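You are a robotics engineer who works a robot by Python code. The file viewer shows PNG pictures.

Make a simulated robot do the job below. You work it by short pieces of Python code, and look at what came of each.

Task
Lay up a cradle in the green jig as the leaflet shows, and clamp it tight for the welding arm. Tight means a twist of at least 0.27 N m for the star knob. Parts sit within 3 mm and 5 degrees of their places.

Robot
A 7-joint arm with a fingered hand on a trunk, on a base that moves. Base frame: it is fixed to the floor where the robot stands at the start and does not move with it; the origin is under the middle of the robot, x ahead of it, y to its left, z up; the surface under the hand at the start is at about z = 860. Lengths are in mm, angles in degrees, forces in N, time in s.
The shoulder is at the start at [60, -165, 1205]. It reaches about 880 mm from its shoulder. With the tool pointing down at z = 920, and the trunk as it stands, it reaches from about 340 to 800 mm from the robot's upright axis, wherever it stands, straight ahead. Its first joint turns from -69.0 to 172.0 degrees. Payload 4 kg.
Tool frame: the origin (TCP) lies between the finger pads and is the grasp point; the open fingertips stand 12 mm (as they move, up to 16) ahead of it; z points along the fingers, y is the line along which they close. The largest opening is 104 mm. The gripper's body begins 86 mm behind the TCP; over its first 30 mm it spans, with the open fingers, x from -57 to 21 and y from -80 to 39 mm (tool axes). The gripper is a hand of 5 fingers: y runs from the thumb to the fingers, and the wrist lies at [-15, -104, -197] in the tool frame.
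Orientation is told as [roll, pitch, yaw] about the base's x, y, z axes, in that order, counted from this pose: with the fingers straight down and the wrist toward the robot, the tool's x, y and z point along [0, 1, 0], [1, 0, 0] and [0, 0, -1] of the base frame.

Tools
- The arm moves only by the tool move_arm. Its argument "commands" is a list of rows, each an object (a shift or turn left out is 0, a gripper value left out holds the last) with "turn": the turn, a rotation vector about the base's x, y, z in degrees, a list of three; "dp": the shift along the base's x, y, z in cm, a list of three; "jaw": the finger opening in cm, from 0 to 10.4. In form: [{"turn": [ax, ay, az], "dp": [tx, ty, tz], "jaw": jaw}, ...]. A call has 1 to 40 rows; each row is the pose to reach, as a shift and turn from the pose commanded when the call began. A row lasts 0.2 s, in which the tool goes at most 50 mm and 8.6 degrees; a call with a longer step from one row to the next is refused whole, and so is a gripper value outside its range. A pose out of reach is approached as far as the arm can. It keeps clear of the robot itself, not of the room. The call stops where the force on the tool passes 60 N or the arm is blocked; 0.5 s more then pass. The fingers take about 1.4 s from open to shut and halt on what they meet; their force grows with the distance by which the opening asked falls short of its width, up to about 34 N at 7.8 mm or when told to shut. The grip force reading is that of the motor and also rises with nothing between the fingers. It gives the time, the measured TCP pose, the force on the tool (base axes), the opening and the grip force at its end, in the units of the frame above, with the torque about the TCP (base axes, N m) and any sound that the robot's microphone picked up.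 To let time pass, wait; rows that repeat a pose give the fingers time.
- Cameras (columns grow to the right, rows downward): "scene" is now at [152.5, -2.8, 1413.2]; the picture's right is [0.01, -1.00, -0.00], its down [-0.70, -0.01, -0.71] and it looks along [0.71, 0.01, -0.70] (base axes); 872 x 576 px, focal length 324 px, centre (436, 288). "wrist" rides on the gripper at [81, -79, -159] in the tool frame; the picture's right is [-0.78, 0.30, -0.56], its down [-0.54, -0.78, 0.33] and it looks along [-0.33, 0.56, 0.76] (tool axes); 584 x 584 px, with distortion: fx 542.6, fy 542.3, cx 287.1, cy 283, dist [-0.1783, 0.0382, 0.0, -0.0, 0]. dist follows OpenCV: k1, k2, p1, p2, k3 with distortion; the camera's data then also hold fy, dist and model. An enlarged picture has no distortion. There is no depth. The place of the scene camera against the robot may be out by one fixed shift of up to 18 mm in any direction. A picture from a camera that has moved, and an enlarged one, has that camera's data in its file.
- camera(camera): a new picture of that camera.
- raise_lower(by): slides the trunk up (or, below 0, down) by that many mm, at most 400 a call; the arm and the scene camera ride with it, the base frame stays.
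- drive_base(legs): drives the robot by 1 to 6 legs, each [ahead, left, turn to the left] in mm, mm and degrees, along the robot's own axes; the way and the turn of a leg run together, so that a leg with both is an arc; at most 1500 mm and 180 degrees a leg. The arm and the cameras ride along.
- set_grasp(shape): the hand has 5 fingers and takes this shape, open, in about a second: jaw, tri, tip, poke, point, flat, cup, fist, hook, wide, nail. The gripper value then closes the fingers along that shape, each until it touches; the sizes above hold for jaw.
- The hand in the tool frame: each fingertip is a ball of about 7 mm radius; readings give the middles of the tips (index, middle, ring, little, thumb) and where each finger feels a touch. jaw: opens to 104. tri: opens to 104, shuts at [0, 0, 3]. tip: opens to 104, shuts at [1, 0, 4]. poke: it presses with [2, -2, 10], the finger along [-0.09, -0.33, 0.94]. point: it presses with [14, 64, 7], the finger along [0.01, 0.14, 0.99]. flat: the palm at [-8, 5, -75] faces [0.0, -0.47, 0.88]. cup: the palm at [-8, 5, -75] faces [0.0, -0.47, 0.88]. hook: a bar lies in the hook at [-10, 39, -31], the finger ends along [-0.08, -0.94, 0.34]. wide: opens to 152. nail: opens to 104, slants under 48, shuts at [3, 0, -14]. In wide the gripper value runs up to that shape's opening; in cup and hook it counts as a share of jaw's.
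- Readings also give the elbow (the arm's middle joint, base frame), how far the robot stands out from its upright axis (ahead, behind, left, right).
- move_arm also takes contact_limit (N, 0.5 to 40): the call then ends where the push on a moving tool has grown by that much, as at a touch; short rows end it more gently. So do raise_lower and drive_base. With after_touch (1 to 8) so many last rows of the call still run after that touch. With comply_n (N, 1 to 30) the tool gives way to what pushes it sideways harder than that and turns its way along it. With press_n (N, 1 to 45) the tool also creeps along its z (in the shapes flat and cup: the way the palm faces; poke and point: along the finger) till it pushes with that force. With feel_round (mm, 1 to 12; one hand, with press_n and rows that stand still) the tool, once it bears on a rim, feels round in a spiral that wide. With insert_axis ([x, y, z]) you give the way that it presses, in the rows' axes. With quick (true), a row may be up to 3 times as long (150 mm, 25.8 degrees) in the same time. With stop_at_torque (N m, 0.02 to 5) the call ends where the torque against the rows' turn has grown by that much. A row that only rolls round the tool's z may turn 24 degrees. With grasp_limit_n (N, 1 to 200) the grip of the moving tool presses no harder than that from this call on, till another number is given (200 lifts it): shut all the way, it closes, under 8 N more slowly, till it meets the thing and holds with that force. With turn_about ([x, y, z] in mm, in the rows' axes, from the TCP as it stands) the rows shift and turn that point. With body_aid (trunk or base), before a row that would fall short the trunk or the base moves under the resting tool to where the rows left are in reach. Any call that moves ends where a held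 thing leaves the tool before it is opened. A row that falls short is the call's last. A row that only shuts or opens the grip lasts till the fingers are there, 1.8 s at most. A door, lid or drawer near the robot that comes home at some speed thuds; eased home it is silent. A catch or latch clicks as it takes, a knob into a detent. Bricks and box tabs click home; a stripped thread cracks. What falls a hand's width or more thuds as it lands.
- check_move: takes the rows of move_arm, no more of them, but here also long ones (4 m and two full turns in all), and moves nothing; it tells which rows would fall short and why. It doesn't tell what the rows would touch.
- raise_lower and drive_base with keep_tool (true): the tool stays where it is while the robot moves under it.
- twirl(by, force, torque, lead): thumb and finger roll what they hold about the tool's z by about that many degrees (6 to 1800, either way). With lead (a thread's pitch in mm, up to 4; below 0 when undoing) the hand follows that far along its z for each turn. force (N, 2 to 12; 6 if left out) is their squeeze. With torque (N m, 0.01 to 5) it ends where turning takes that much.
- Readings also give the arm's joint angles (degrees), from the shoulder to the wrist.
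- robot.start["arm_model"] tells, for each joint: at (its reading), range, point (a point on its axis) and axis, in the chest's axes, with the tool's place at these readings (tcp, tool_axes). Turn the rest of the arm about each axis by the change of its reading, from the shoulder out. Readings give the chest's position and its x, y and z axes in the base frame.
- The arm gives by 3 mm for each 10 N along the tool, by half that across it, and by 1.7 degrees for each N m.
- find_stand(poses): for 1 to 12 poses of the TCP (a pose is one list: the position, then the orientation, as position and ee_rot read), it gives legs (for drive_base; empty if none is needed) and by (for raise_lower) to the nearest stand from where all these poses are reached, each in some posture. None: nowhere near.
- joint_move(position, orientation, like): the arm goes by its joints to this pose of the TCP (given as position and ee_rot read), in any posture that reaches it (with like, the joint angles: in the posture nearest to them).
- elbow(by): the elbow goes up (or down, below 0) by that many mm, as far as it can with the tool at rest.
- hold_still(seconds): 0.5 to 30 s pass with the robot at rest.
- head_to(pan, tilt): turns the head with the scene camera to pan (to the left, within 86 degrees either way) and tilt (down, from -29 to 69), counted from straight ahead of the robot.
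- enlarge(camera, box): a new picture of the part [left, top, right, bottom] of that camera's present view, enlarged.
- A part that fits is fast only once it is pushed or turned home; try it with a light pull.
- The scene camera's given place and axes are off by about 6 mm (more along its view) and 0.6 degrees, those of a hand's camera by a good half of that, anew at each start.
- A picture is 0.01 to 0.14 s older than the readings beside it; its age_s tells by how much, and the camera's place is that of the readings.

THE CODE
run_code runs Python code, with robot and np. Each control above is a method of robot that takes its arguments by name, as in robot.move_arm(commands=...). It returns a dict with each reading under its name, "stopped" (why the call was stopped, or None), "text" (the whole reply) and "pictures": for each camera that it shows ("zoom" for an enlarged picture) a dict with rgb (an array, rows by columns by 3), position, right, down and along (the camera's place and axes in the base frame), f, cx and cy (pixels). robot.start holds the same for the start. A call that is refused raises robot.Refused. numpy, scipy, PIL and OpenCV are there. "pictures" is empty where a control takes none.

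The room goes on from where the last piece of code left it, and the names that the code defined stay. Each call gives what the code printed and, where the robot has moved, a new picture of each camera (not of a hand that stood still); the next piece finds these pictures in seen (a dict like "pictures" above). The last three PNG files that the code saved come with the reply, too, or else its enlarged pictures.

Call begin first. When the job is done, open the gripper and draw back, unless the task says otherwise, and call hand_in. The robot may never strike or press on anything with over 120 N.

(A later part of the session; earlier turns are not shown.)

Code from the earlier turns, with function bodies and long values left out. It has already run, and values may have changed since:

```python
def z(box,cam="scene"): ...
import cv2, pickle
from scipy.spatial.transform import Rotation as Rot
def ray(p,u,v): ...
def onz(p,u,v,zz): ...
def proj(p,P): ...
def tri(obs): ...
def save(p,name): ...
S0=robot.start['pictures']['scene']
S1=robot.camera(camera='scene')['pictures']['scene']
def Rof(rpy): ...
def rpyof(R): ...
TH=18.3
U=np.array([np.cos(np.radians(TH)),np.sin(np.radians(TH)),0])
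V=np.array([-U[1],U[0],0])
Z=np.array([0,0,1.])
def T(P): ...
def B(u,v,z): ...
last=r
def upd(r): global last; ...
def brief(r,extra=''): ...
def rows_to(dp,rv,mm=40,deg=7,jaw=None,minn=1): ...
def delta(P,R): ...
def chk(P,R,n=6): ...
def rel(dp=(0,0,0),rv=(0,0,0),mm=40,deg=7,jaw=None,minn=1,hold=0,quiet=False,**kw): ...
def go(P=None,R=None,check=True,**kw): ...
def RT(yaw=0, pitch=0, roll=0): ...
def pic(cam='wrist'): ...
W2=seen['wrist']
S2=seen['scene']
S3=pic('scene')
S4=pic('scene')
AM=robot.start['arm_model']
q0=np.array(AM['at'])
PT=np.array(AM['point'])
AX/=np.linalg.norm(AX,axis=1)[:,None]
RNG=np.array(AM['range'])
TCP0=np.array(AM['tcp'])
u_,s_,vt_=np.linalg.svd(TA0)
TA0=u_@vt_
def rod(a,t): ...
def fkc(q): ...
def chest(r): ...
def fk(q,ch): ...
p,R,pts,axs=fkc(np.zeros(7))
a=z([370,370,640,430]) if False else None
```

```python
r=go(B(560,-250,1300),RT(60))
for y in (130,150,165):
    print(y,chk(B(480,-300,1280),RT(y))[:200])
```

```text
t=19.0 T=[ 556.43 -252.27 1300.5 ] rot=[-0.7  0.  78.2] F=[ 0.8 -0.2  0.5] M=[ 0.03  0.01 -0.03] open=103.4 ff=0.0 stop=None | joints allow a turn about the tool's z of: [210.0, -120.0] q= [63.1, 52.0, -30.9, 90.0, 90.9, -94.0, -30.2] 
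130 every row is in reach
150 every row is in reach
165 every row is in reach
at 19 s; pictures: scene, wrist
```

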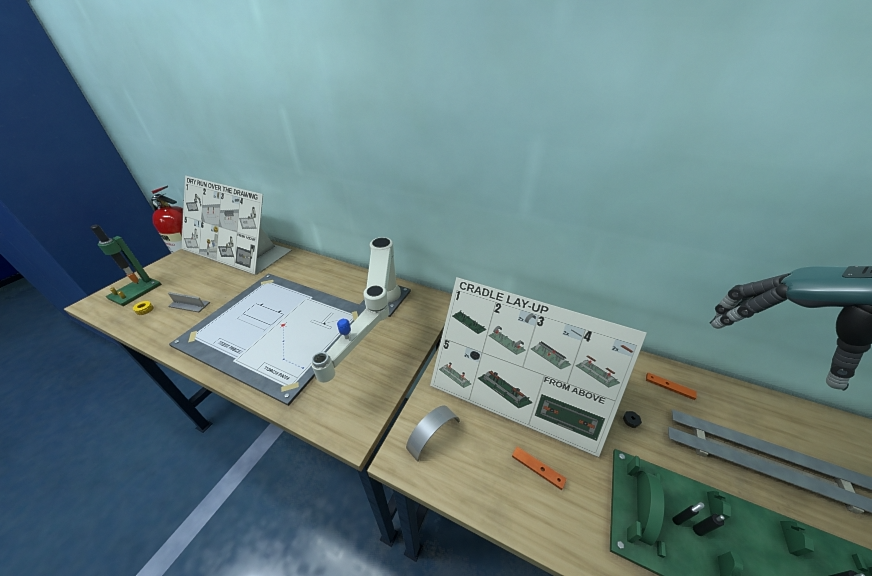

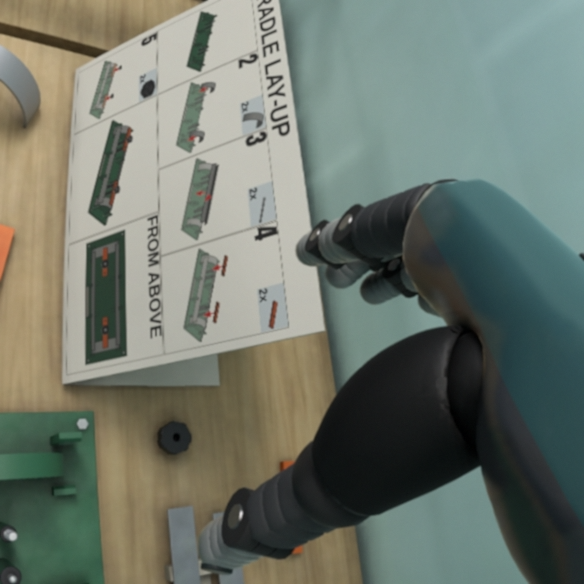

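```python
W3=seen['wrist']
for n,(u,v,zz) in dict(footF=(63,383,860),footB=(219,385,862),top=(325,331,1132),lfL=(76,70,860)).items():
    print(n,T(onz(W3,u,v,zz)))
print(T(tri([(W3,325,331),(W2,92,507),(S1,481,235),(S0,402,178)])[0]))
r=go(B(400,-400,1260),RT(150))
```

```text
footF [ 581.02 -174.77  860.  ]
footB [ 771.71 -180.88  862.  ]
top [ 725.57 -184.16 1132.  ]
lfL [592.03 250.64 860.  ]
[ 734.95 -174.12 1122.46]
t=22.8 T=[ 400.65 -398.77 1260.3 ] rot=[  0.   -0.1 168.1] F=[-0.5  0.8 -0.7] M=[0.   0.04 0.  ] open=103.4 ff=0.1 stop=None | joints allow a turn about the tool's z of: [290.0, -40.0] q= [122.2, 69.1, -123.4, 84.5, 127.3, -115.1, -132.7]
at 23 s; pictures: scene, wrist
```

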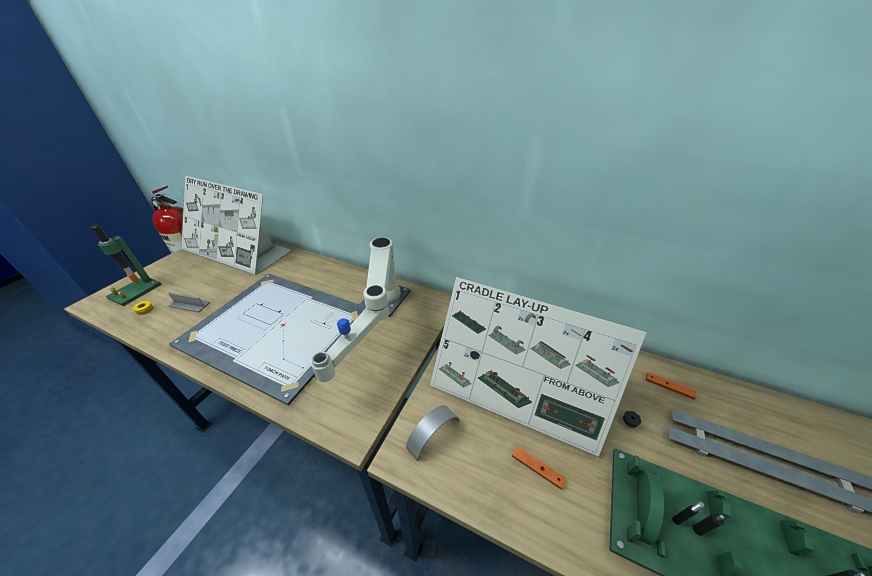

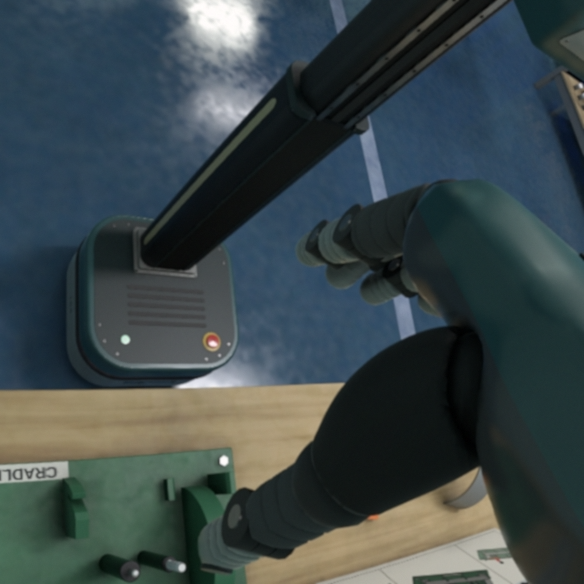

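```python
W4=seen['wrist']
X,e=tri([(W4,212,341),(S3,401,408)]);print(T(X),e)
X2,e=tri([(W4,125,340),(S3,459,409)]);print(T(X2),e)
h=X[2]
for n,(u,v) in dict(c1=(137,271),c2=(196,276),c3=(136,228),f=(160,368),bk=(140,215),l=(236,300),r=(80,300)).items(): print(n,T(onz(W4,u,v,h)))
print(T(W4['position']),last['robot x, y, heading'])
for n,(u,v) in dict(e1=(0,390),e2=(340,383)).items(): print(n,T(onz(W4,u,v,860)))
# chest corner rays
for (u,v) in ((584,80),(535,45),(365,130),(298,65)):
    o,d=ray(W4,u,v); print([T(o+d*t) for t in (400,500,600,700)])
```

```text
[124.87 127.4  232.75] [13.17, 13.17]
[122.28 -97.04 222.66] [10.65, 10.65]
c1 [-58.08 -68.07 232.75]
c2 [-58.46  91.42 232.75]
c3 [-174.4   -65.79  232.75]
f [182.06 -24.71 232.75]
bk [-212.77  -53.65  232.75]
l [  0.38 203.34 232.75]
r [  25.02 -208.85  232.75]
[ 429.25 -509.13 1418.8 ] [2.1, 0.4, 18.2]
e1 [ 334.75 -448.64  860.  ]
e2 [337.24 -26.01 860.  ]
[array([ 229.26, -175.76, 1324.62]), array([ 179.26,  -92.42, 1301.07]), array([ 129.26,   -9.08, 1277.52]), array([  79.27,   74.26, 1253.98])]
[array([ 200.48, -199.08, 1311.42]), array([ 143.28, -121.56, 1284.57]), array([  86.09,  -44.05, 1257.72]), array([  28.9 ,   33.46, 1230.88])]
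[array([ 214.36, -254.72, 1197.21]), array([ 160.64, -191.12, 1141.81]), array([ 106.92, -127.52, 1086.41]), array([  53.2 ,  -63.92, 1031.02])]
[array([ 170.36, -303.6 , 1193.56]), array([ 105.63, -252.21, 1137.25]), array([  40.91, -200.83, 1080.94]), array([ -23.81, -149.45, 1024.63])]
at 23 s; pictures: none, as the robot has not moved
```

```python
def circ(img,p,C,r,col):
    o=np.array(p['position']);d=C-o;L=np.linalg.norm(d);d/=L
    a=np.cross(d,[0.3,0.2,1]);a/=np.linalg.norm(a);b=np.cross(d,a)
    if L<=r: return
    k=r/np.sqrt(L*L-r*r)
    P=[o+L*(d+k*(np.cos(t)*a+np.sin(t)*b)) for t in np.linspace(0,2*np.pi,40)]
    if min((np.array(P)-o)@p['along'])<5: return
    cv2.polylines(img,[np.round(proj(p,P)).astype(np.int32)],True,col,1)
def overlay(p,q,ch,name):
    img=p['rgb'].copy();tp,R,pts,axs=fk(q,ch)
    circ(img,p,pts[5],45,(255,0,0));circ(img,p,pts[3],60,(255,0,0));circ(img,p,pts[6],35,(0,255,0))
    for t in (0.3,0.5,0.7): circ(img,p,pts[3]*(1-t)+pts[5]*t,45,(255,255,0))
    circ(img,p,tp+R@np.array([81,-79,-159.]),30,(0,255,255))
    save(img,name)
overlay(S0,robot.start['joint angles'],chest(robot.start),'a.png')
overlay(S4,[89.4, 14.3, -44.5, 24.2, 73.9, -80.5, -45.6],chest(last),'b.png')
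overlay(S2,[89.4, 14.3, -44.5, 24.2, 73.9, -80.5, -45.6],chest(last),'c.png')
```

```text
at 23 s; pictures: a.png, b.png, c.png
```

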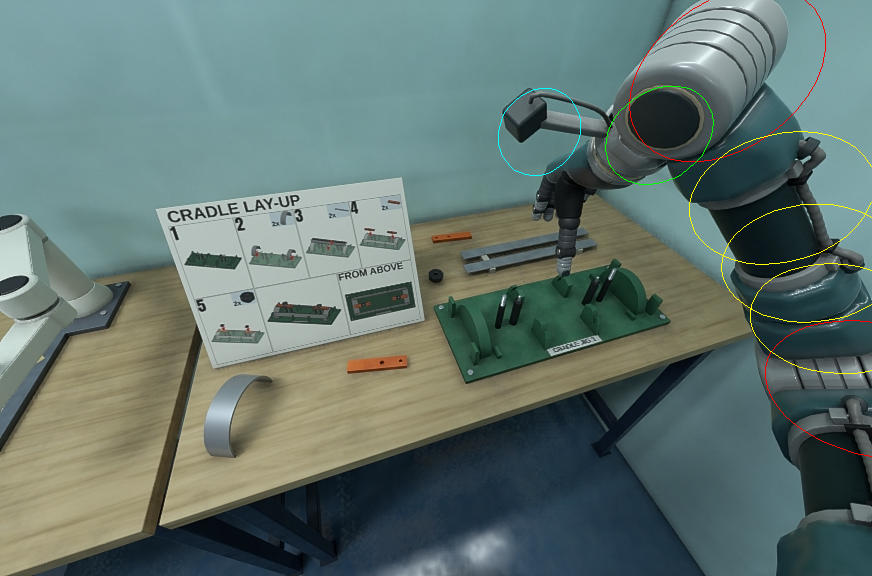

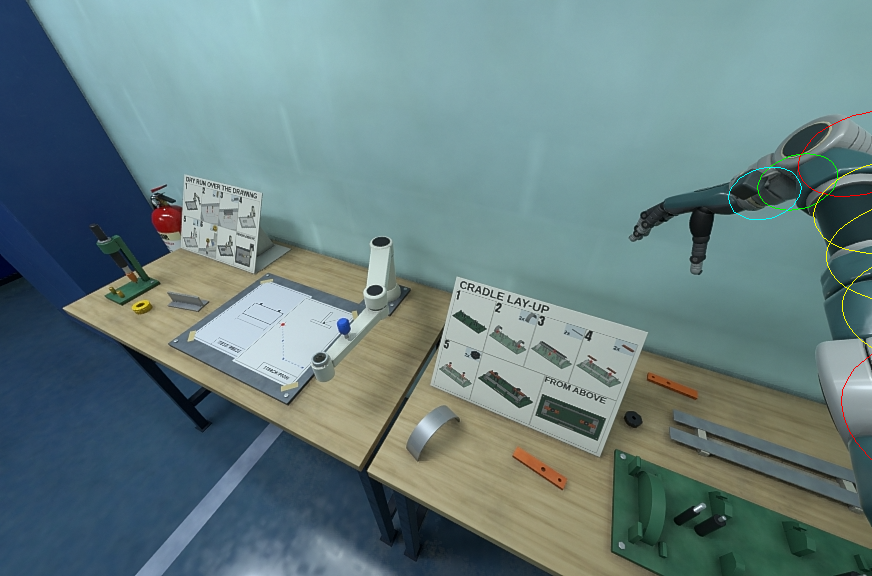

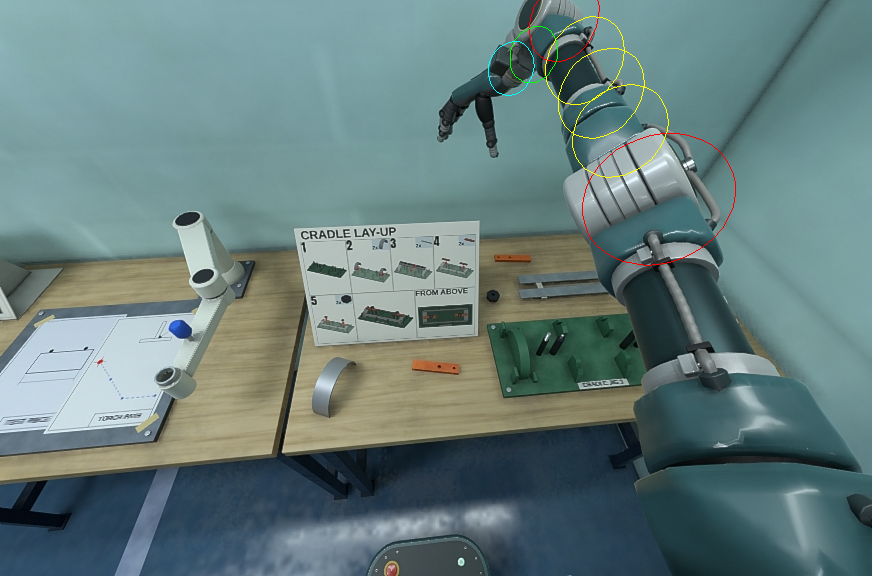

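```python
r=go(B(480,-250,1250),RT(40))
robot.head_to(pan=-55,tilt=55); S5=pic('scene')
print(r['elbow'],r['stands out'])
```

```text
t=26.5 T=[ 479.52 -249.48 1250.9 ] rot=[ 0.6  0.  58.3] F=[-1.1  0.2  0.2] M=[ 0.01 -0.03 -0.01] open=103.4 ff=0.1 stop=None | joints allow a turn about the tool's z of: [170.0, -170.0] q= [125.5, 77.8, -121.4, 115.5, 101.7, -53.3, -5.7] 
[283.2, -427.4, 1446.3] [562.0, 240.0, 240.0, 570.0]
at 28 s; pictures: scene, wrist
```

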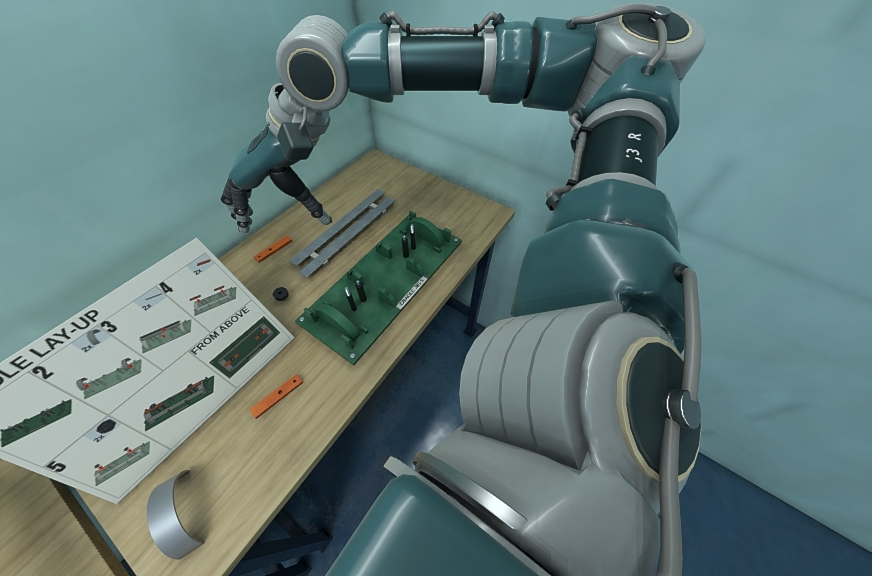

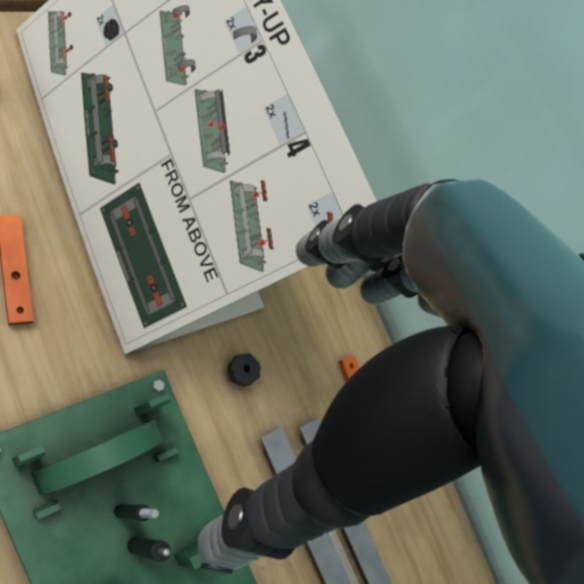

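```python
W5=seen['wrist']
for u,v in ((700,455),(860,557),(484,326)): print(T(onz(S5,u,v,0)))
for u,v in ((374,149),(516,211)): print(T(onz(S5,u,v,860)))
def base_uv(r=None):
    r=r or last; x,y,h=r['robot x, y, heading']; t=T([x,y,0]); return np.array([t[0],t[1],h-TH])
def drive_to(u,v,h=0,**kw):
    b=base_uv(); a=np.radians(b[2]); d=np.array([u-b[0],v-b[1]])
    ah=d[0]*np.cos(a)+d[1]*np.sin(a); le=-d[0]*np.sin(a)+d[1]*np.cos(a)
    legs=[]
    if np.hypot(ah,le)>3: legs.append([float(ah),float(le),0])
    if abs(h-b[2])>1: legs.append([0,0,float(h-b[2])])
    r=upd(robot.drive_base(legs=legs,**kw)); brief(r); print('base',base_uv(),r['stands out']); return r
drive_to(80,-200)
robot.head_to(pan=-15,tilt=58)
```

```text
[-738.16 -907.7     0.  ]
[-1302.72  -875.54     0.  ]
[ 364.83 -924.09    0.  ]
[ 967.35 -901.9   860.  ]
[ 348.56 -898.28  860.  ]
t=30.9 T=[ 555.38 -449.73 1251.  ] rot=[ 0.6  0.  58.4] F=[ 0.8 -0.5  0.4] M=[ 0.02  0.04 -0.03] open=103.4 ff=0.1 stop=None q= [125.4, 77.7, -121.4, 115.4, 101.8, -53.3, -5.9] 
base [  73.95 -194.88   -0.5 ] [563.0, 240.0, 240.0, 571.0]
at 32 s; pictures: scene, wrist
```

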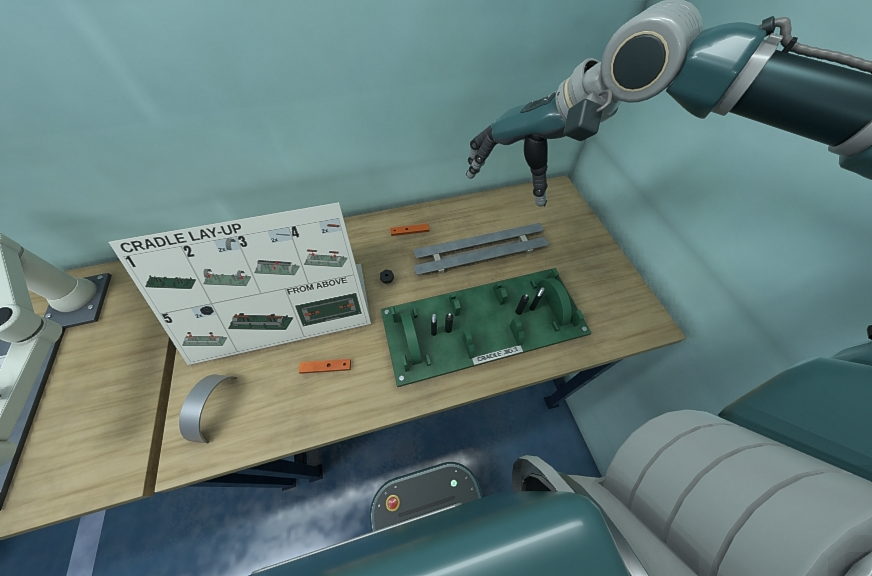

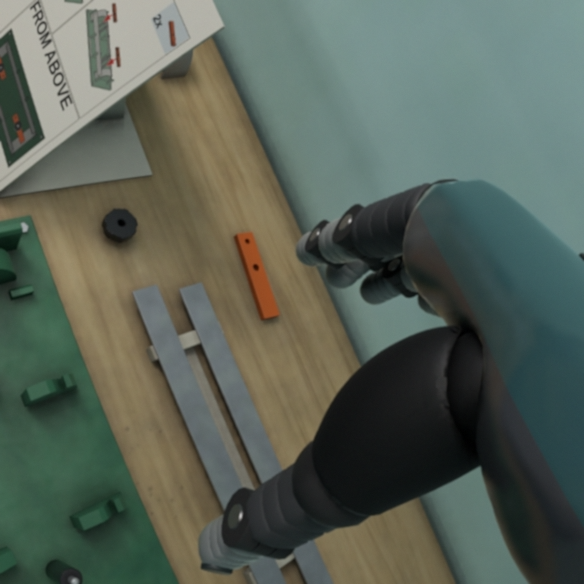

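```python
MT=np.array([U,V,Z])
def sd_box(P,lo,hi):
    lo=np.array(lo,float);hi=np.array(hi,float);c=(lo+hi)/2;h=(hi-lo)/2
    q=np.abs(P-c)-h; return np.linalg.norm(np.maximum(q,0),axis=1)+np.minimum(q.max(1),0)
def sd_seg(P,a,b,r):
    a=np.array(a,float);b=np.array(b,float);d=b-a;t=np.clip((P-a)@d/(d@d),0,1)
    return np.linalg.norm(P-a-t[:,None]*d,axis=1)-r
def sd_leaf(P):
    a=np.array([586.,860]);b=np.array([735.,1136]);d=b-a
    Q=P[:,[0,2]];t=np.clip((Q-a)@d/(d@d),0,1);d2=np.linalg.norm(Q-a-t[:,None]*d,axis=1)
    dv=np.maximum(0,np.maximum(P[:,1]-256,-184-P[:,1]))
    return np.hypot(d2,dv)-3
def obst(P):
    return dict(table=sd_box(P,[338,-895,820],[968,1500,860]),wall=968-P[:,0],side=P[:,1]+905,leaf=sd_leaf(P),
       stand=sd_box(P,[660,-184,850],[775,256,866]),
       scara=np.minimum(sd_seg(P,[880,490,860],[880,490,1040],60),np.minimum(sd_seg(P,[880,490,1050],[680,500,1050],55),sd_seg(P,[680,500,1000],[480,490,1000],70))))
def hand_spheres(op=104):
    h=op/2+7
    S=[([81,-79,-159],27,'cam'),([45,-79,-159],14,'cam'),([-15,-71,-153],33,'j7'),([-15,-52,-128],33,'j7'),
       ([-2,-25,-100],24,'palm'),([-35,-25,-100],24,'palm'),([0,10,-80],22,'palm'),([-37,10,-80],22,'palm'),([0,-45,-85],22,'thb'),([0,-(h+45)/2,-45],15,'th'),
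       ([0,-h,2],9,'tip'),([6,h,3],9,'tip'),([-28,h,0],9,'tip'),([-43,h,-19],9,'tip'),([6,(h+35)/2+4,-35],13,'f'),([-40,(h+35)/2+4,-40],13,'f')]
    return S
def body(q,ch,op=104):
    tp,R,pts,axs=fk(q,ch);P=[];r=[];n=[]
    for t in np.linspace(0,1,6): P.append(pts[1]*(1-t)+pts[3]*t);r.append(58);n.append('upper')
    for t in np.linspace(0.15,0.9,7): P.append(pts[3]*(1-t)+pts[5]*t);r.append(45);n.append('fore')
    for s in (-14,14): P.append(pts[5]+s*axs[5]);r.append(42);n.append('wrist')
    for c,rr,nn in hand_spheres(op): P.append(tp+R@np.array(c,float));r.append(rr);n.append(nn)
    return np.array(P)@MT.T,np.array(r),n
def clear(q,ch,op=104,skip=()):
    P,r,n=body(q,ch,op);out=[]
    for k,d in obst(P).items():
        d=d-r
        if k=='table': d=np.where([x=='tip' for x in n],999,d)
        i=int(np.argmin(d));out.append((round(float(d[i]),0),k,n[i]))
    return sorted(o for o in out if o[1] not in skip)
def ik(P,R,ch,qi,it=80):
    q=np.array(qi,float)
    for k in range(it):
        tp,Rc,pts,axs=fk(q,ch)
        e=np.r_[P-tp,Rot.from_matrix(R@Rc.T).as_rotvec()*200]
        if np.linalg.norm(e)<0.2: return q
        J=np.vstack([np.cross(axs,tp-pts).T,axs.T*200])
        n=np.linalg.norm(e)
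        if n>80: e*=80/n
        free=np.ones(7)
        for _ in range(2):
            Jf=J*free
            dq=np.degrees(Jf.T@np.linalg.solve(Jf@Jf.T+100*np.eye(6),e))
            bad=((q+dq<RNG[:,0])|(q+dq>RNG[:,1]))&(free>0)
            if not bad.any(): break
            free[bad]=0
        q=np.clip(q+dq,RNG[:,0],RNG[:,1])
    return None
def chest_at(u,v,h=0,zc=1403):
    return B(u,v,zc),Rot.from_euler('z',TH+h,degrees=True).as_matrix()
def state(op=None):
    c=clear(last['joint angles'],chest(last),op or last['opening']); print('clear',c[:4],'elbow',T(last['elbow']))
def predict(P,R,n=8,op=None):
    # follow the straight path with least joint motion; smallest clearances
    dp,rv=delta(P,R);q=np.array(last['joint angles']);ch=chest(last);q=np.clip(q,RNG[:,0],RNG[:,1])
    p0,Rr,_,_=fk(q,ch);worst={}
    for i in range(1,n+1):
        q2=ik(p0+dp*i/n,Rot.from_rotvec(rv*i/n,degrees=True).as_matrix()@Rr,ch,q)
        if q2 is None: print('ik fail at',i);break
        q=q2
        for d,k,nn in clear(q,ch,op or last['opening']):
            if k not in worst or d<worst[k][0]: worst[k]=(d,k,nn,i)
    return sorted(worst.values())[:3],q
state()
CAMT=np.array([81,-79,-159.]);CAMA=np.array([-0.33,0.56,0.76])
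def look_pose(target,R,dist,off=(0,0)):
    # put target at distance dist from the camera, at normalised image offset off
    d=CAMA+off[0]*np.array([-0.78,0.30,-0.56])+off[1]*np.array([-0.54,-0.78,0.33]);d/=np.linalg.norm(d)
    return np.array(target)-R@(CAMT+d*dist)
for yaw,pit in ((30,20),(0,20),(70,0),(110,0),(-30,0)):
    R=RT(yaw,pit) ;P=look_pose(B(516,-445,880),R,480,(-0.25,-0.15))
    print(yaw,pit,T(P),chk(P,R)[:80],predict(P,R))
```

```text
clear [(151.0, 'side', 'upper'), (273.0, 'leaf', 'tip'), (333.0, 'wall', 'tip'), (413.0, 'table', 'f')] elbow [ 211.67 -692.17 1445.5 ]
30 20 [ 451.79 -546.92 1165.95] every row is in reach ([(140.0, 'side', 'upper', 6), (285.0, 'leaf', 'tip', 1), (309.0, 'table', 'f', 8)], array([ 124.59,   92.68, -126.45,  121.  ,   87.96,  -72.28,   -1.6 ]))
0 20 [ 409.43 -501.16 1165.95] every row is in reach ([(140.0, 'side', 'upper', 5), (284.0, 'leaf', 'tip', 1), (309.0, 'table', 'f', 8)], array([ 125.35,   96.56, -126.78,  136.35,   74.9 ,  -79.01,   41.52]))
70 0 [ 501.07 -650.21 1112.26] every row is in reach ([(101.0, 'side', 'wrist', 8), (275.0, 'table', 'f', 8), (290.0, 'leaf', 'tip', 1)], array([ 111.76,   85.94, -129.63,   82.59,  132.93,  -66.86,  -88.9 ]))
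110 0 [ 636.47 -611.8  1112.26] every row is in reach ([(149.0, 'side', 'wrist', 8), (237.0, 'wall', 'wrist', 8), (275.0, 'table', 'f', 8)], array([  87.57,   43.24, -116.7 ,   28.29,  143.28,  -98.95, -129.55]))
ik fail at 4
-30 0 [ 316.5  -394.66 1112.26] would fall short: row 3, 4, 5, 6 (row 3: joint 4 at its end (1 is at the shoulde ([(140.0, 'side', 'upper', 3), (280.0, 'leaf', 'tip', 1), (361.0, 'table', 'f', 3)], array([ 125.42,   89.78, -126.94,  142.24,   63.85,  -60.92,   45.15]))
at 32 s; pictures: scene, wrist
```

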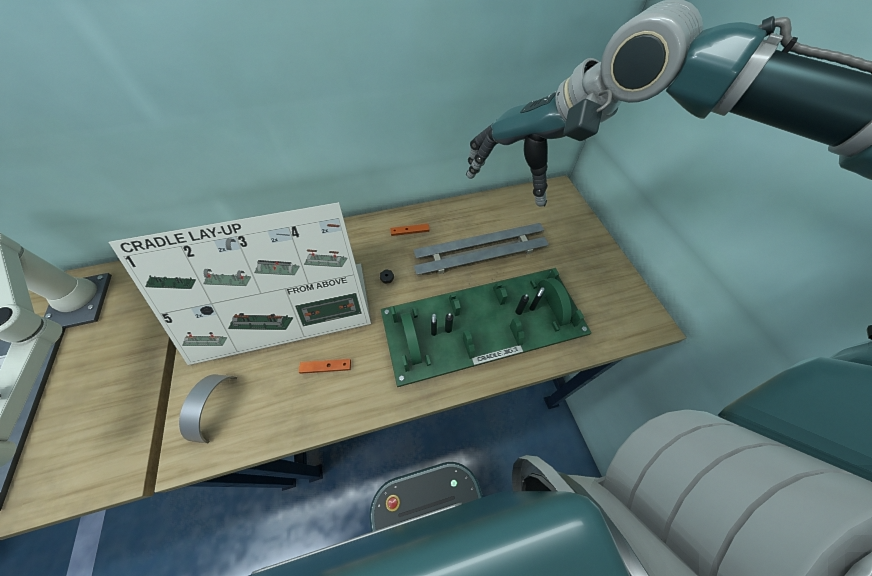

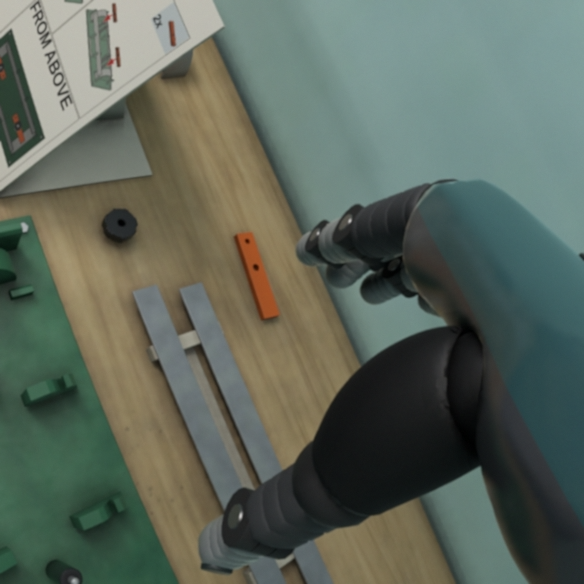

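```python
VIEWS=[]
def snap(name=None):
    r=upd(robot.hold_still(seconds=0.5)); p=pic(); p['r']={k:v for k,v in r.items() if k not in('pictures','text')}; VIEWS.append(p)
    if name: save(p,name)
    return p
def sgo(P,R,minc=25,**kw):
    w,q=predict(P,R)
    if w and w[0][0]<minc: print('TOO CLOSE',w); raise RuntimeError('clear')
    return go(P,R,**kw)
for (yaw,pit),nm in zip(((0,20),(40,15),(100,0)),'abc'):
    R=RT(yaw,pit) ;P=look_pose(B(516,-445,880),R,500,(-0.2,-0.15))
    sgo(P,R); snap(nm+'.png'); state()
```

```text
t=34.3 T=[ 390.41 -480.06 1179.5 ] rot=[-0.1 20.  18.3] F=[ 0.9 -0.4 -0.7] M=[0.01 0.02 0.03] open=103.4 ff=0.1 stop=None | joints allow a turn about the tool's z of: [120.0, -220.0] q= [121.5, 96.5, -120.1, 141.5, 76.4, -81.7, 45.9] 
clear [(140.0, 'side', 'upper'), (324.0, 'table', 'f'), (382.0, 'leaf', 'tip'), (456.0, 'stand', 'tip')] elbow [ 120.08 -703.17 1384.5 ]
t=37.0 T=[ 426.45 -570.14 1167.6 ] rot=[ 0.  15.1 58.3] F=[0.1 1.  0.1] M=[0.02 0.02 0.  ] open=103.4 ff=0.1 stop=None | joints allow a turn about the tool's z of: [160.0, -170.0] q= [120.2, 102.3, -118.3, 121.7, 92.7, -73.8, -20.5] 
clear [(145.0, 'side', 'upper'), (318.0, 'table', 'f'), (411.0, 'leaf', 'tip'), (460.0, 'wall', 'f')] elbow [  90.13 -699.79 1364.1 ]
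t=39.9 T=[ 588.56 -655.14 1119.7 ] rot=[ -0.1  -0.1 118.5] F=[-0.1 -0.1  0. ] M=[ 0.01 -0.03 -0.01] open=103.4 ff=0.2 stop=None | joints allow a turn about the tool's z of: [270.0, -60.0] q= [93.9, 58.5, -117.9, 45.8, 141.8, -92.1, -120.6] 
clear [(99.0, 'side', 'wrist'), (283.0, 'table', 'f'), (300.0, 'wall', 'wrist'), (405.0, 'leaf', 'tip')] elbow [ 327.84 -646.33 1397.7 ]
at 40 s; pictures: scene, wrist, a.png, b.png, c.png
```

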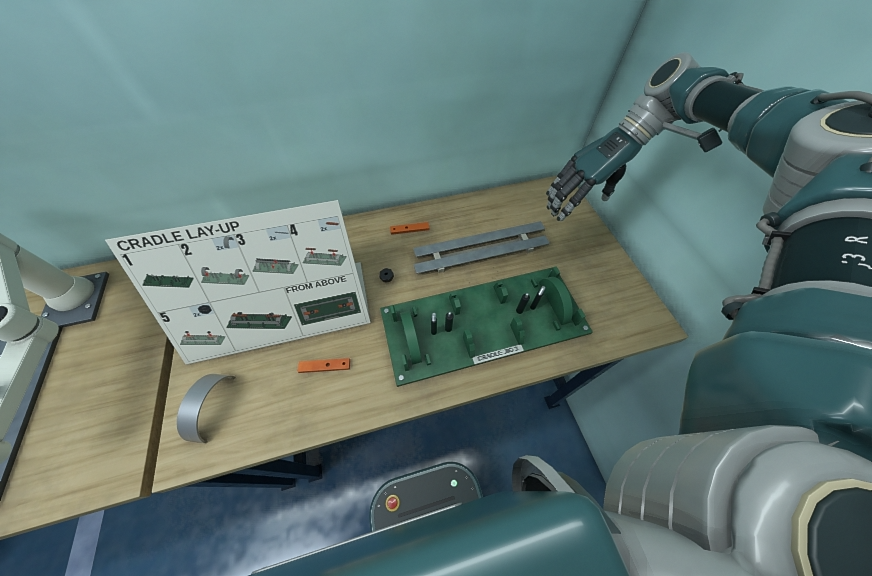

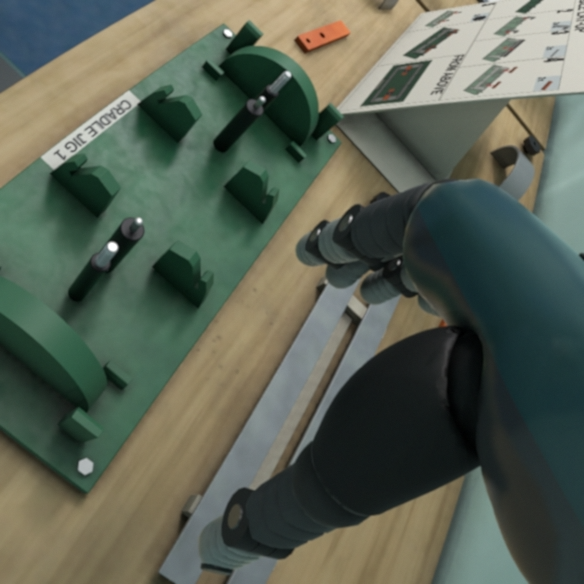

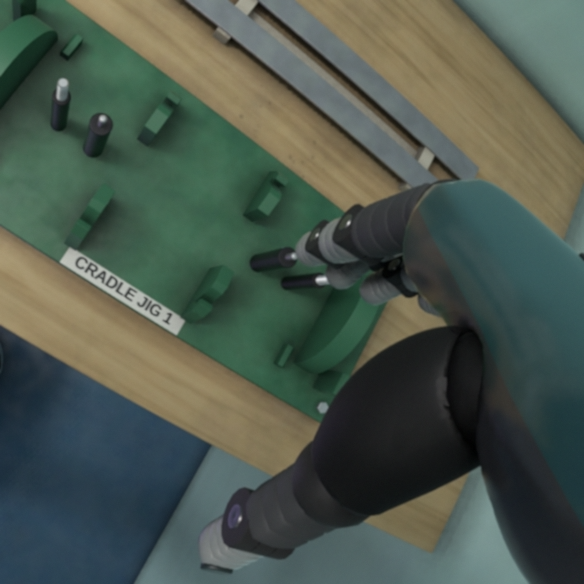

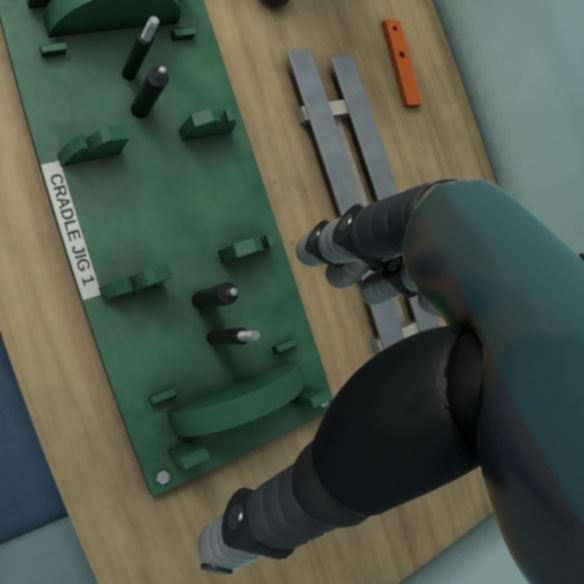

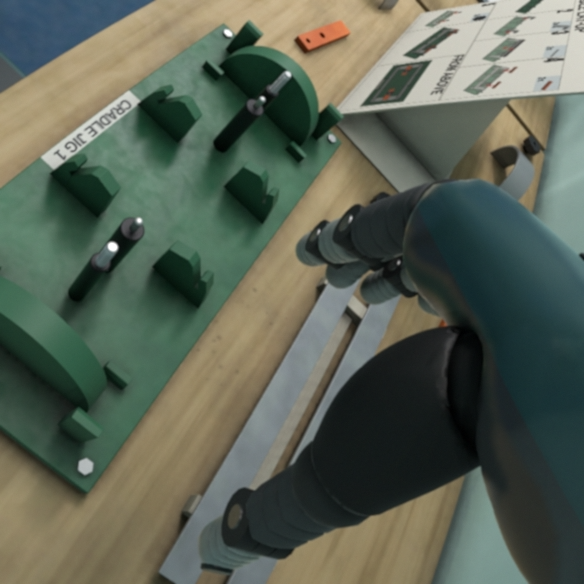

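```python
Za=z([30,70,290,330],'wrist'); Zb=z([180,0,380,200],'wrist'); Zc=z([0,260,240,500],'wrist')
```

```text
at 40 s; pictures: 093_zoom.png, 094_zoom.png, 095_zoom.png
```

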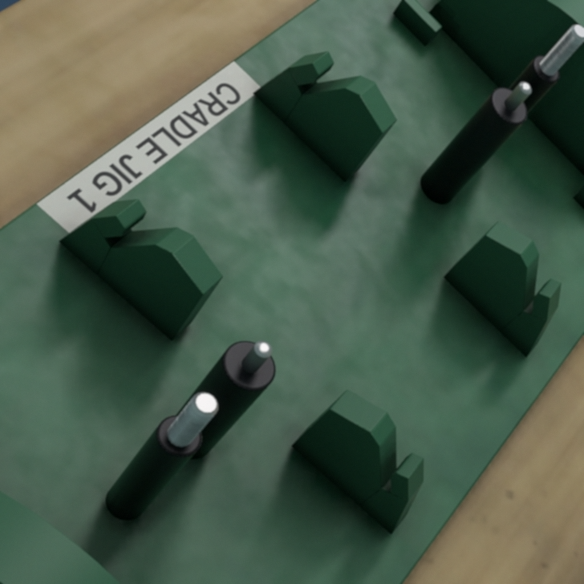

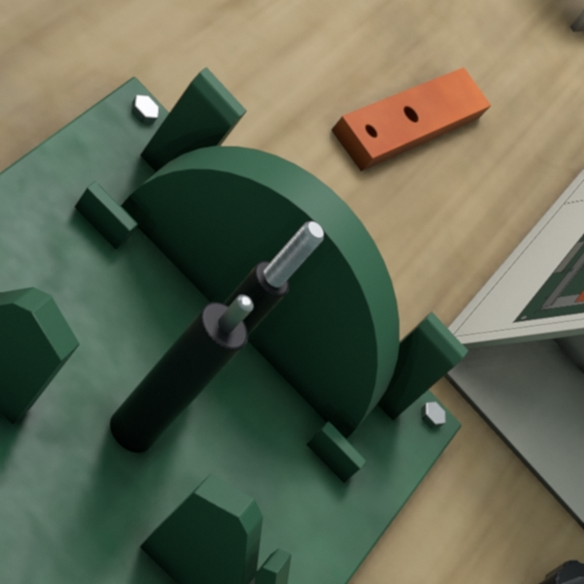

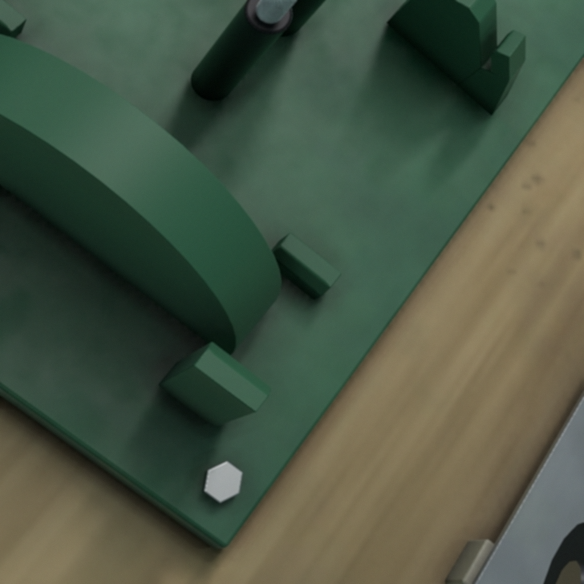

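```python
log=[]
for i in range(8):
    d=B(-15,0,0) if i%2==0 else B(15,0,0)
    r=rel(d,quiet=True); r2=upd(robot.hold_still(seconds=0.5))
    print(T(r['position']),r['ee_rot'],T(r2['position']),r2['ee_rot'],r2['robot x, y, heading'],r2['chest position'])
```

```text
[ 574.77 -654.79 1118.8 ] [-0.1, -0.1, 118.3] [ 574.01 -656.12 1118.5 ] [-0.2, 0.0, 118.4] [131.6, -162.1, 17.8] [140.9, -168.5, 1392.3]
[ 589.6  -656.11 1119.2 ] [-0.1, 0.0, 118.4] [ 589.7  -656.15 1119.3 ] [-0.1, 0.0, 118.4] [131.6, -162.1, 17.8] [141.2, -168.2, 1392.3]
[ 573.79 -654.57 1118.9 ] [-0.2, 0.0, 118.4] [ 573.19 -654.79 1119.  ] [-0.2, 0.0, 118.4] [131.6, -162.1, 17.8] [140.9, -168.5, 1392.3]
[ 587.64 -655.36 1119.3 ] [-0.2, -0.1, 118.4] [ 588.18 -655.01 1119.1 ] [-0.1, 0.0, 118.4] [131.6, -162.1, 17.8] [141.2, -168.2, 1392.3]
[ 573.38 -654.86 1117.3 ] [-0.1, 0.0, 118.4] [ 572.9  -655.01 1117.4 ] [-0.1, 0.1, 118.5] [131.6, -162.1, 17.8] [140.9, -168.5, 1392.3]
[ 588.34 -655.17 1119.3 ] [0.0, 0.0, 118.5] [ 588.87 -654.82 1119.2 ] [0.0, 0.1, 118.5] [131.6, -162.1, 17.8] [141.2, -168.2, 1392.3]
[ 571.99 -655.55 1119.7 ] [0.0, 0.1, 118.5] [ 571.42 -655.68 1120.  ] [-0.1, 0.1, 118.5] [131.6, -162.1, 17.8] [140.1, -168.5, 1397.5]
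[ 588.4  -655.93 1118.7 ] [0.0, 0.0, 118.5] [ 588.18 -655.01 1118.9 ] [0.0, 0.1, 118.5] [131.6, -162.1, 17.8] [139.4, -169.3, 1395.7]
at 51 s; pictures: scene, wrist
```

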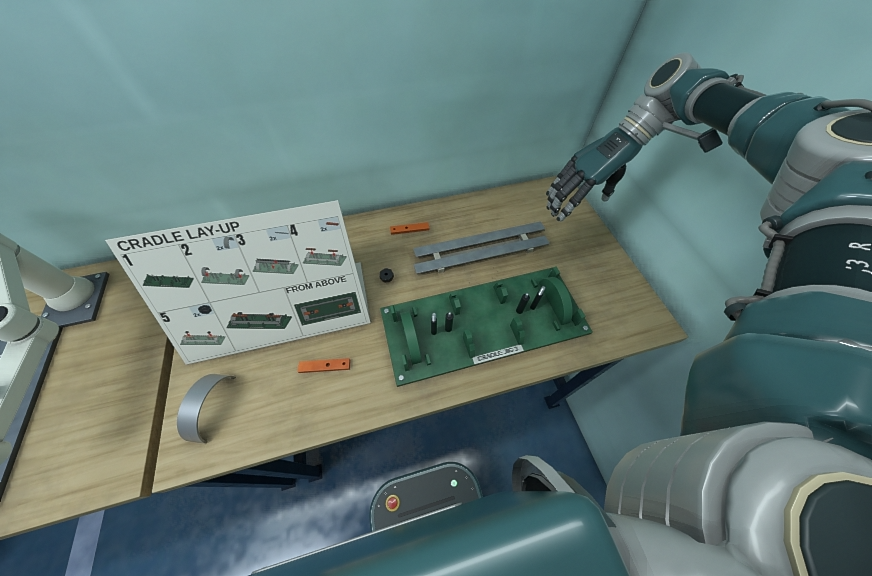

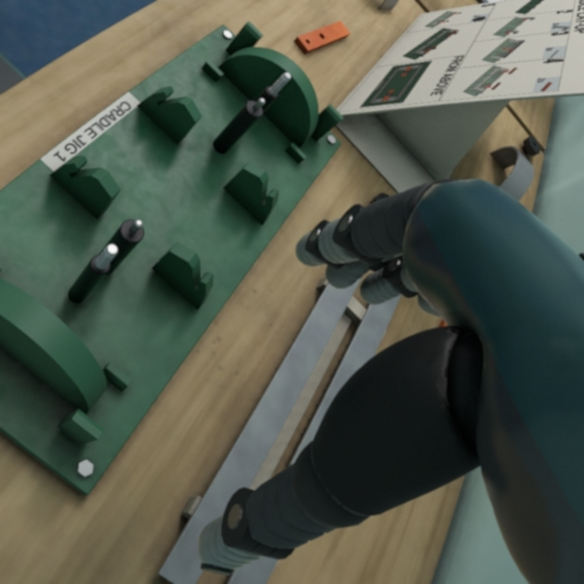

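```python
plan=[((516,-330,900),100,0,380),((516,-330,900),45,0,380),((516,-330,900),0,10,400)]
for (tg,yaw,pit,dist),nm in zip(plan,'abc'):
    R=RT(yaw,pit) ;P=look_pose(B(*tg),R,dist,(-0.2,-0.15))
    print(T(P))
    sgo(P,R); snap(nm+'.png'); state()
```

```text
[ 587.78 -467.73 1043.74]
t=53.4 T=[ 588.62 -467.99 1045.8 ] rot=[  0.    0.  118.3] F=[0.  0.9 0.5] M=[-0.02  0.01 -0.03] open=103.4 ff=0.0 stop=None | joints allow a turn about the tool's z of: [50.0, -100.0] q= [87.9, 56.2, -114.1, 76.4, 136.2, -64.7, -99.5] 
clear [(208.0, 'side', 'upper'), (210.0, 'table', 'f'), (214.0, 'leaf', 'tip'), (281.0, 'stand', 'tip')] elbow [ 335.92 -639.1  1382.7 ]
[ 444.35 -467.79 1043.74]
t=56.0 T=[ 445.5  -467.95 1042.2 ] rot=[-0.1  0.  63. ] F=[-0.2 -0.3  0. ] M=[0.01 0.   0.05] open=103.4 ff=0.1 stop=None | joints allow a turn about the tool's z of: [0.0, -190.0] q= [92.5, 91.4, -124.9, 124.4, 79.6, -27.4, -14.4] 
clear [(140.0, 'side', 'upper'), (206.0, 'table', 'f'), (285.0, 'leaf', 'tip'), (336.0, 'stand', 'tip')] elbow [ 140.99 -703.66 1388.4 ]
[ 386.1  -374.97 1085.04]
ik fail at 6
NOT MOVED: would fall short: row 5, 6 (row 5: joint 4 at its end (1 is at the shoulder); short by 21.0 mm and 8.0 degrees; the last pose is in reach with the trunk moved by -300.0 mm; with body_aid the robot looks for a place from which the rows are in reach)
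Traceback (most recent call last):
  File "code22", line 5, in <module>
    sgo(P,R); snap(nm+'.png'); state()
    ~~~^^^^^
  File "code19", line 9, in sgo
    return go(P,R,**kw)
  File "code7", line 37, in go
    if not c.startswith('every row'): print('NOT MOVED:',c); raise RuntimeError('reach')
                                                             ^^^^^^^^^^^^^^^^^^^^^^^^^^^
RuntimeError: reach
at 56 s; pictures: scene, wrist, a.png, b.png
```

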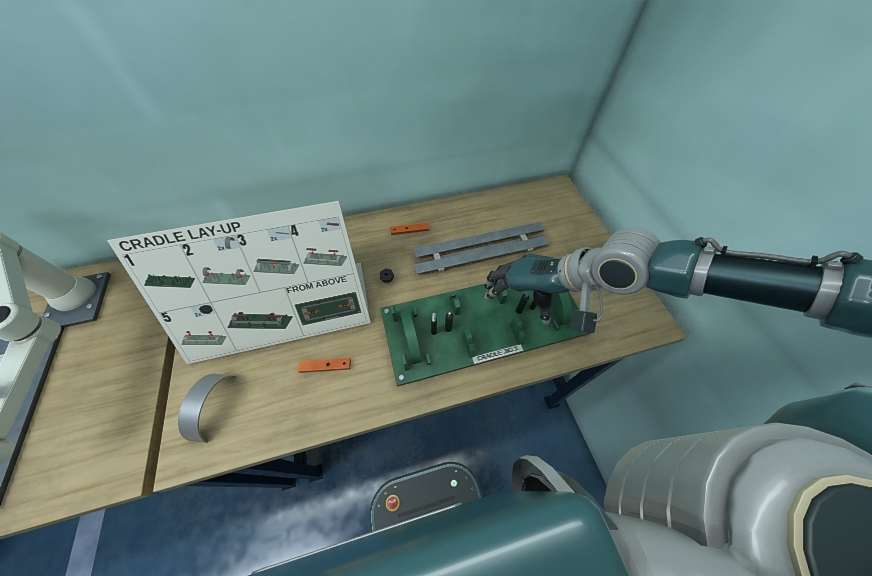

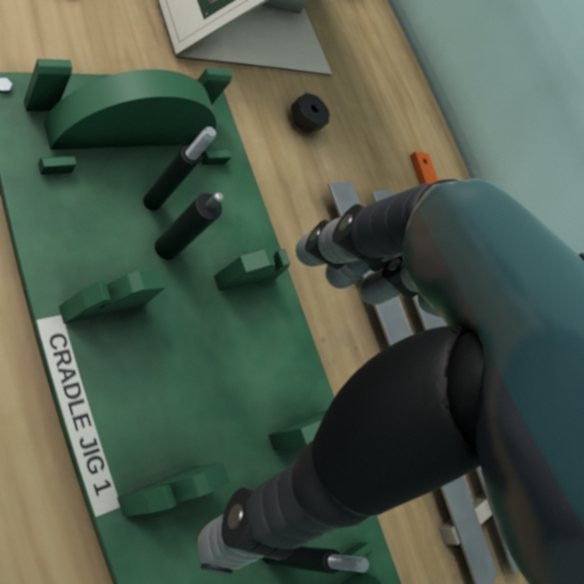

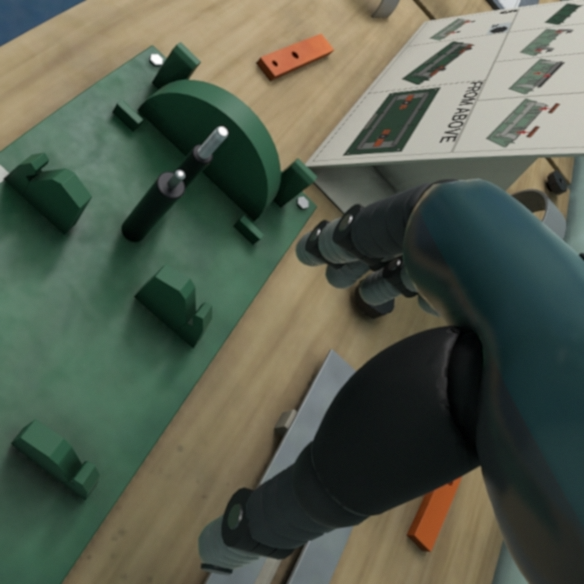

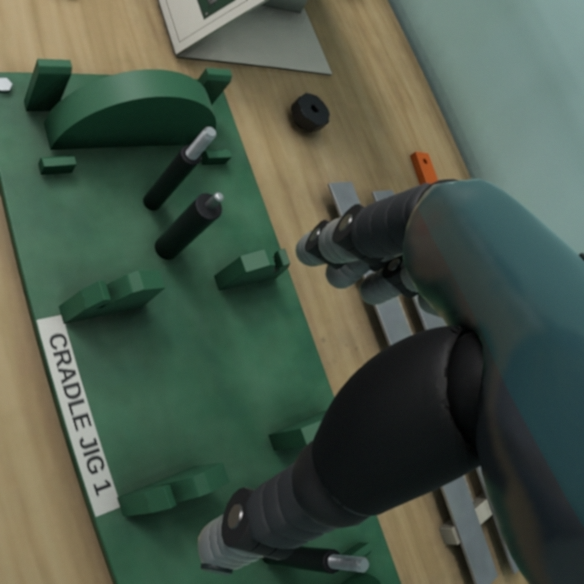

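```python
plan=[((516,-330,900),10,30,400),((516,-580,900),20,25,400)]
for (tg,yaw,pit,dist),nm in zip(plan,'abc'):
    R=RT(yaw,pit) ;P=look_pose(B(*tg),R,dist,(-0.2,-0.15))
    print(T(P))
    sgo(P,R); snap(nm+'.png'); state()
```

```text
[ 465.93 -384.49 1118.31]
t=58.9 T=[ 466.39 -382.8  1117.6 ] rot=[-0.1 29.6 28.4] F=[-0.1  0.2 -0.3] M=[-0.02 -0.03 -0.01] open=103.4 ff=0.0 stop=None | joints allow a turn about the tool's z of: [140.0, -200.0] q= [100.1, 61.7, -113.1, 124.3, 79.7, -71.3, 53.3] 
clear [(191.0, 'side', 'upper'), (238.0, 'leaf', 'f'), (250.0, 'table', 'f'), (312.0, 'stand', 'tip')] elbow [ 312.34 -656.58 1422.6 ]
[ 458.48 -648.79 1112.36]
t=61.9 T=[ 457.03 -649.98 1112.2 ] rot=[ 0.2 25.1 38.3] F=[ 0.2  0.8 -0.4] M=[ 0.    0.   -0.02] open=103.4 ff=0.1 stop=None | joints allow a turn about the tool's z of: [170.0, -160.0] q= [97.9, 92.6, -107.4, 103.9, 89.2, -69.1, -9.2] 
clear [(139.0, 'side', 'upper'), (251.0, 'table', 'f'), (427.0, 'wall', 'f'), (462.0, 'leaf', 'f')] elbow [ 137.16 -705.02 1390.2 ]
at 62 s; pictures: scene, wrist, a.png, b.png
```

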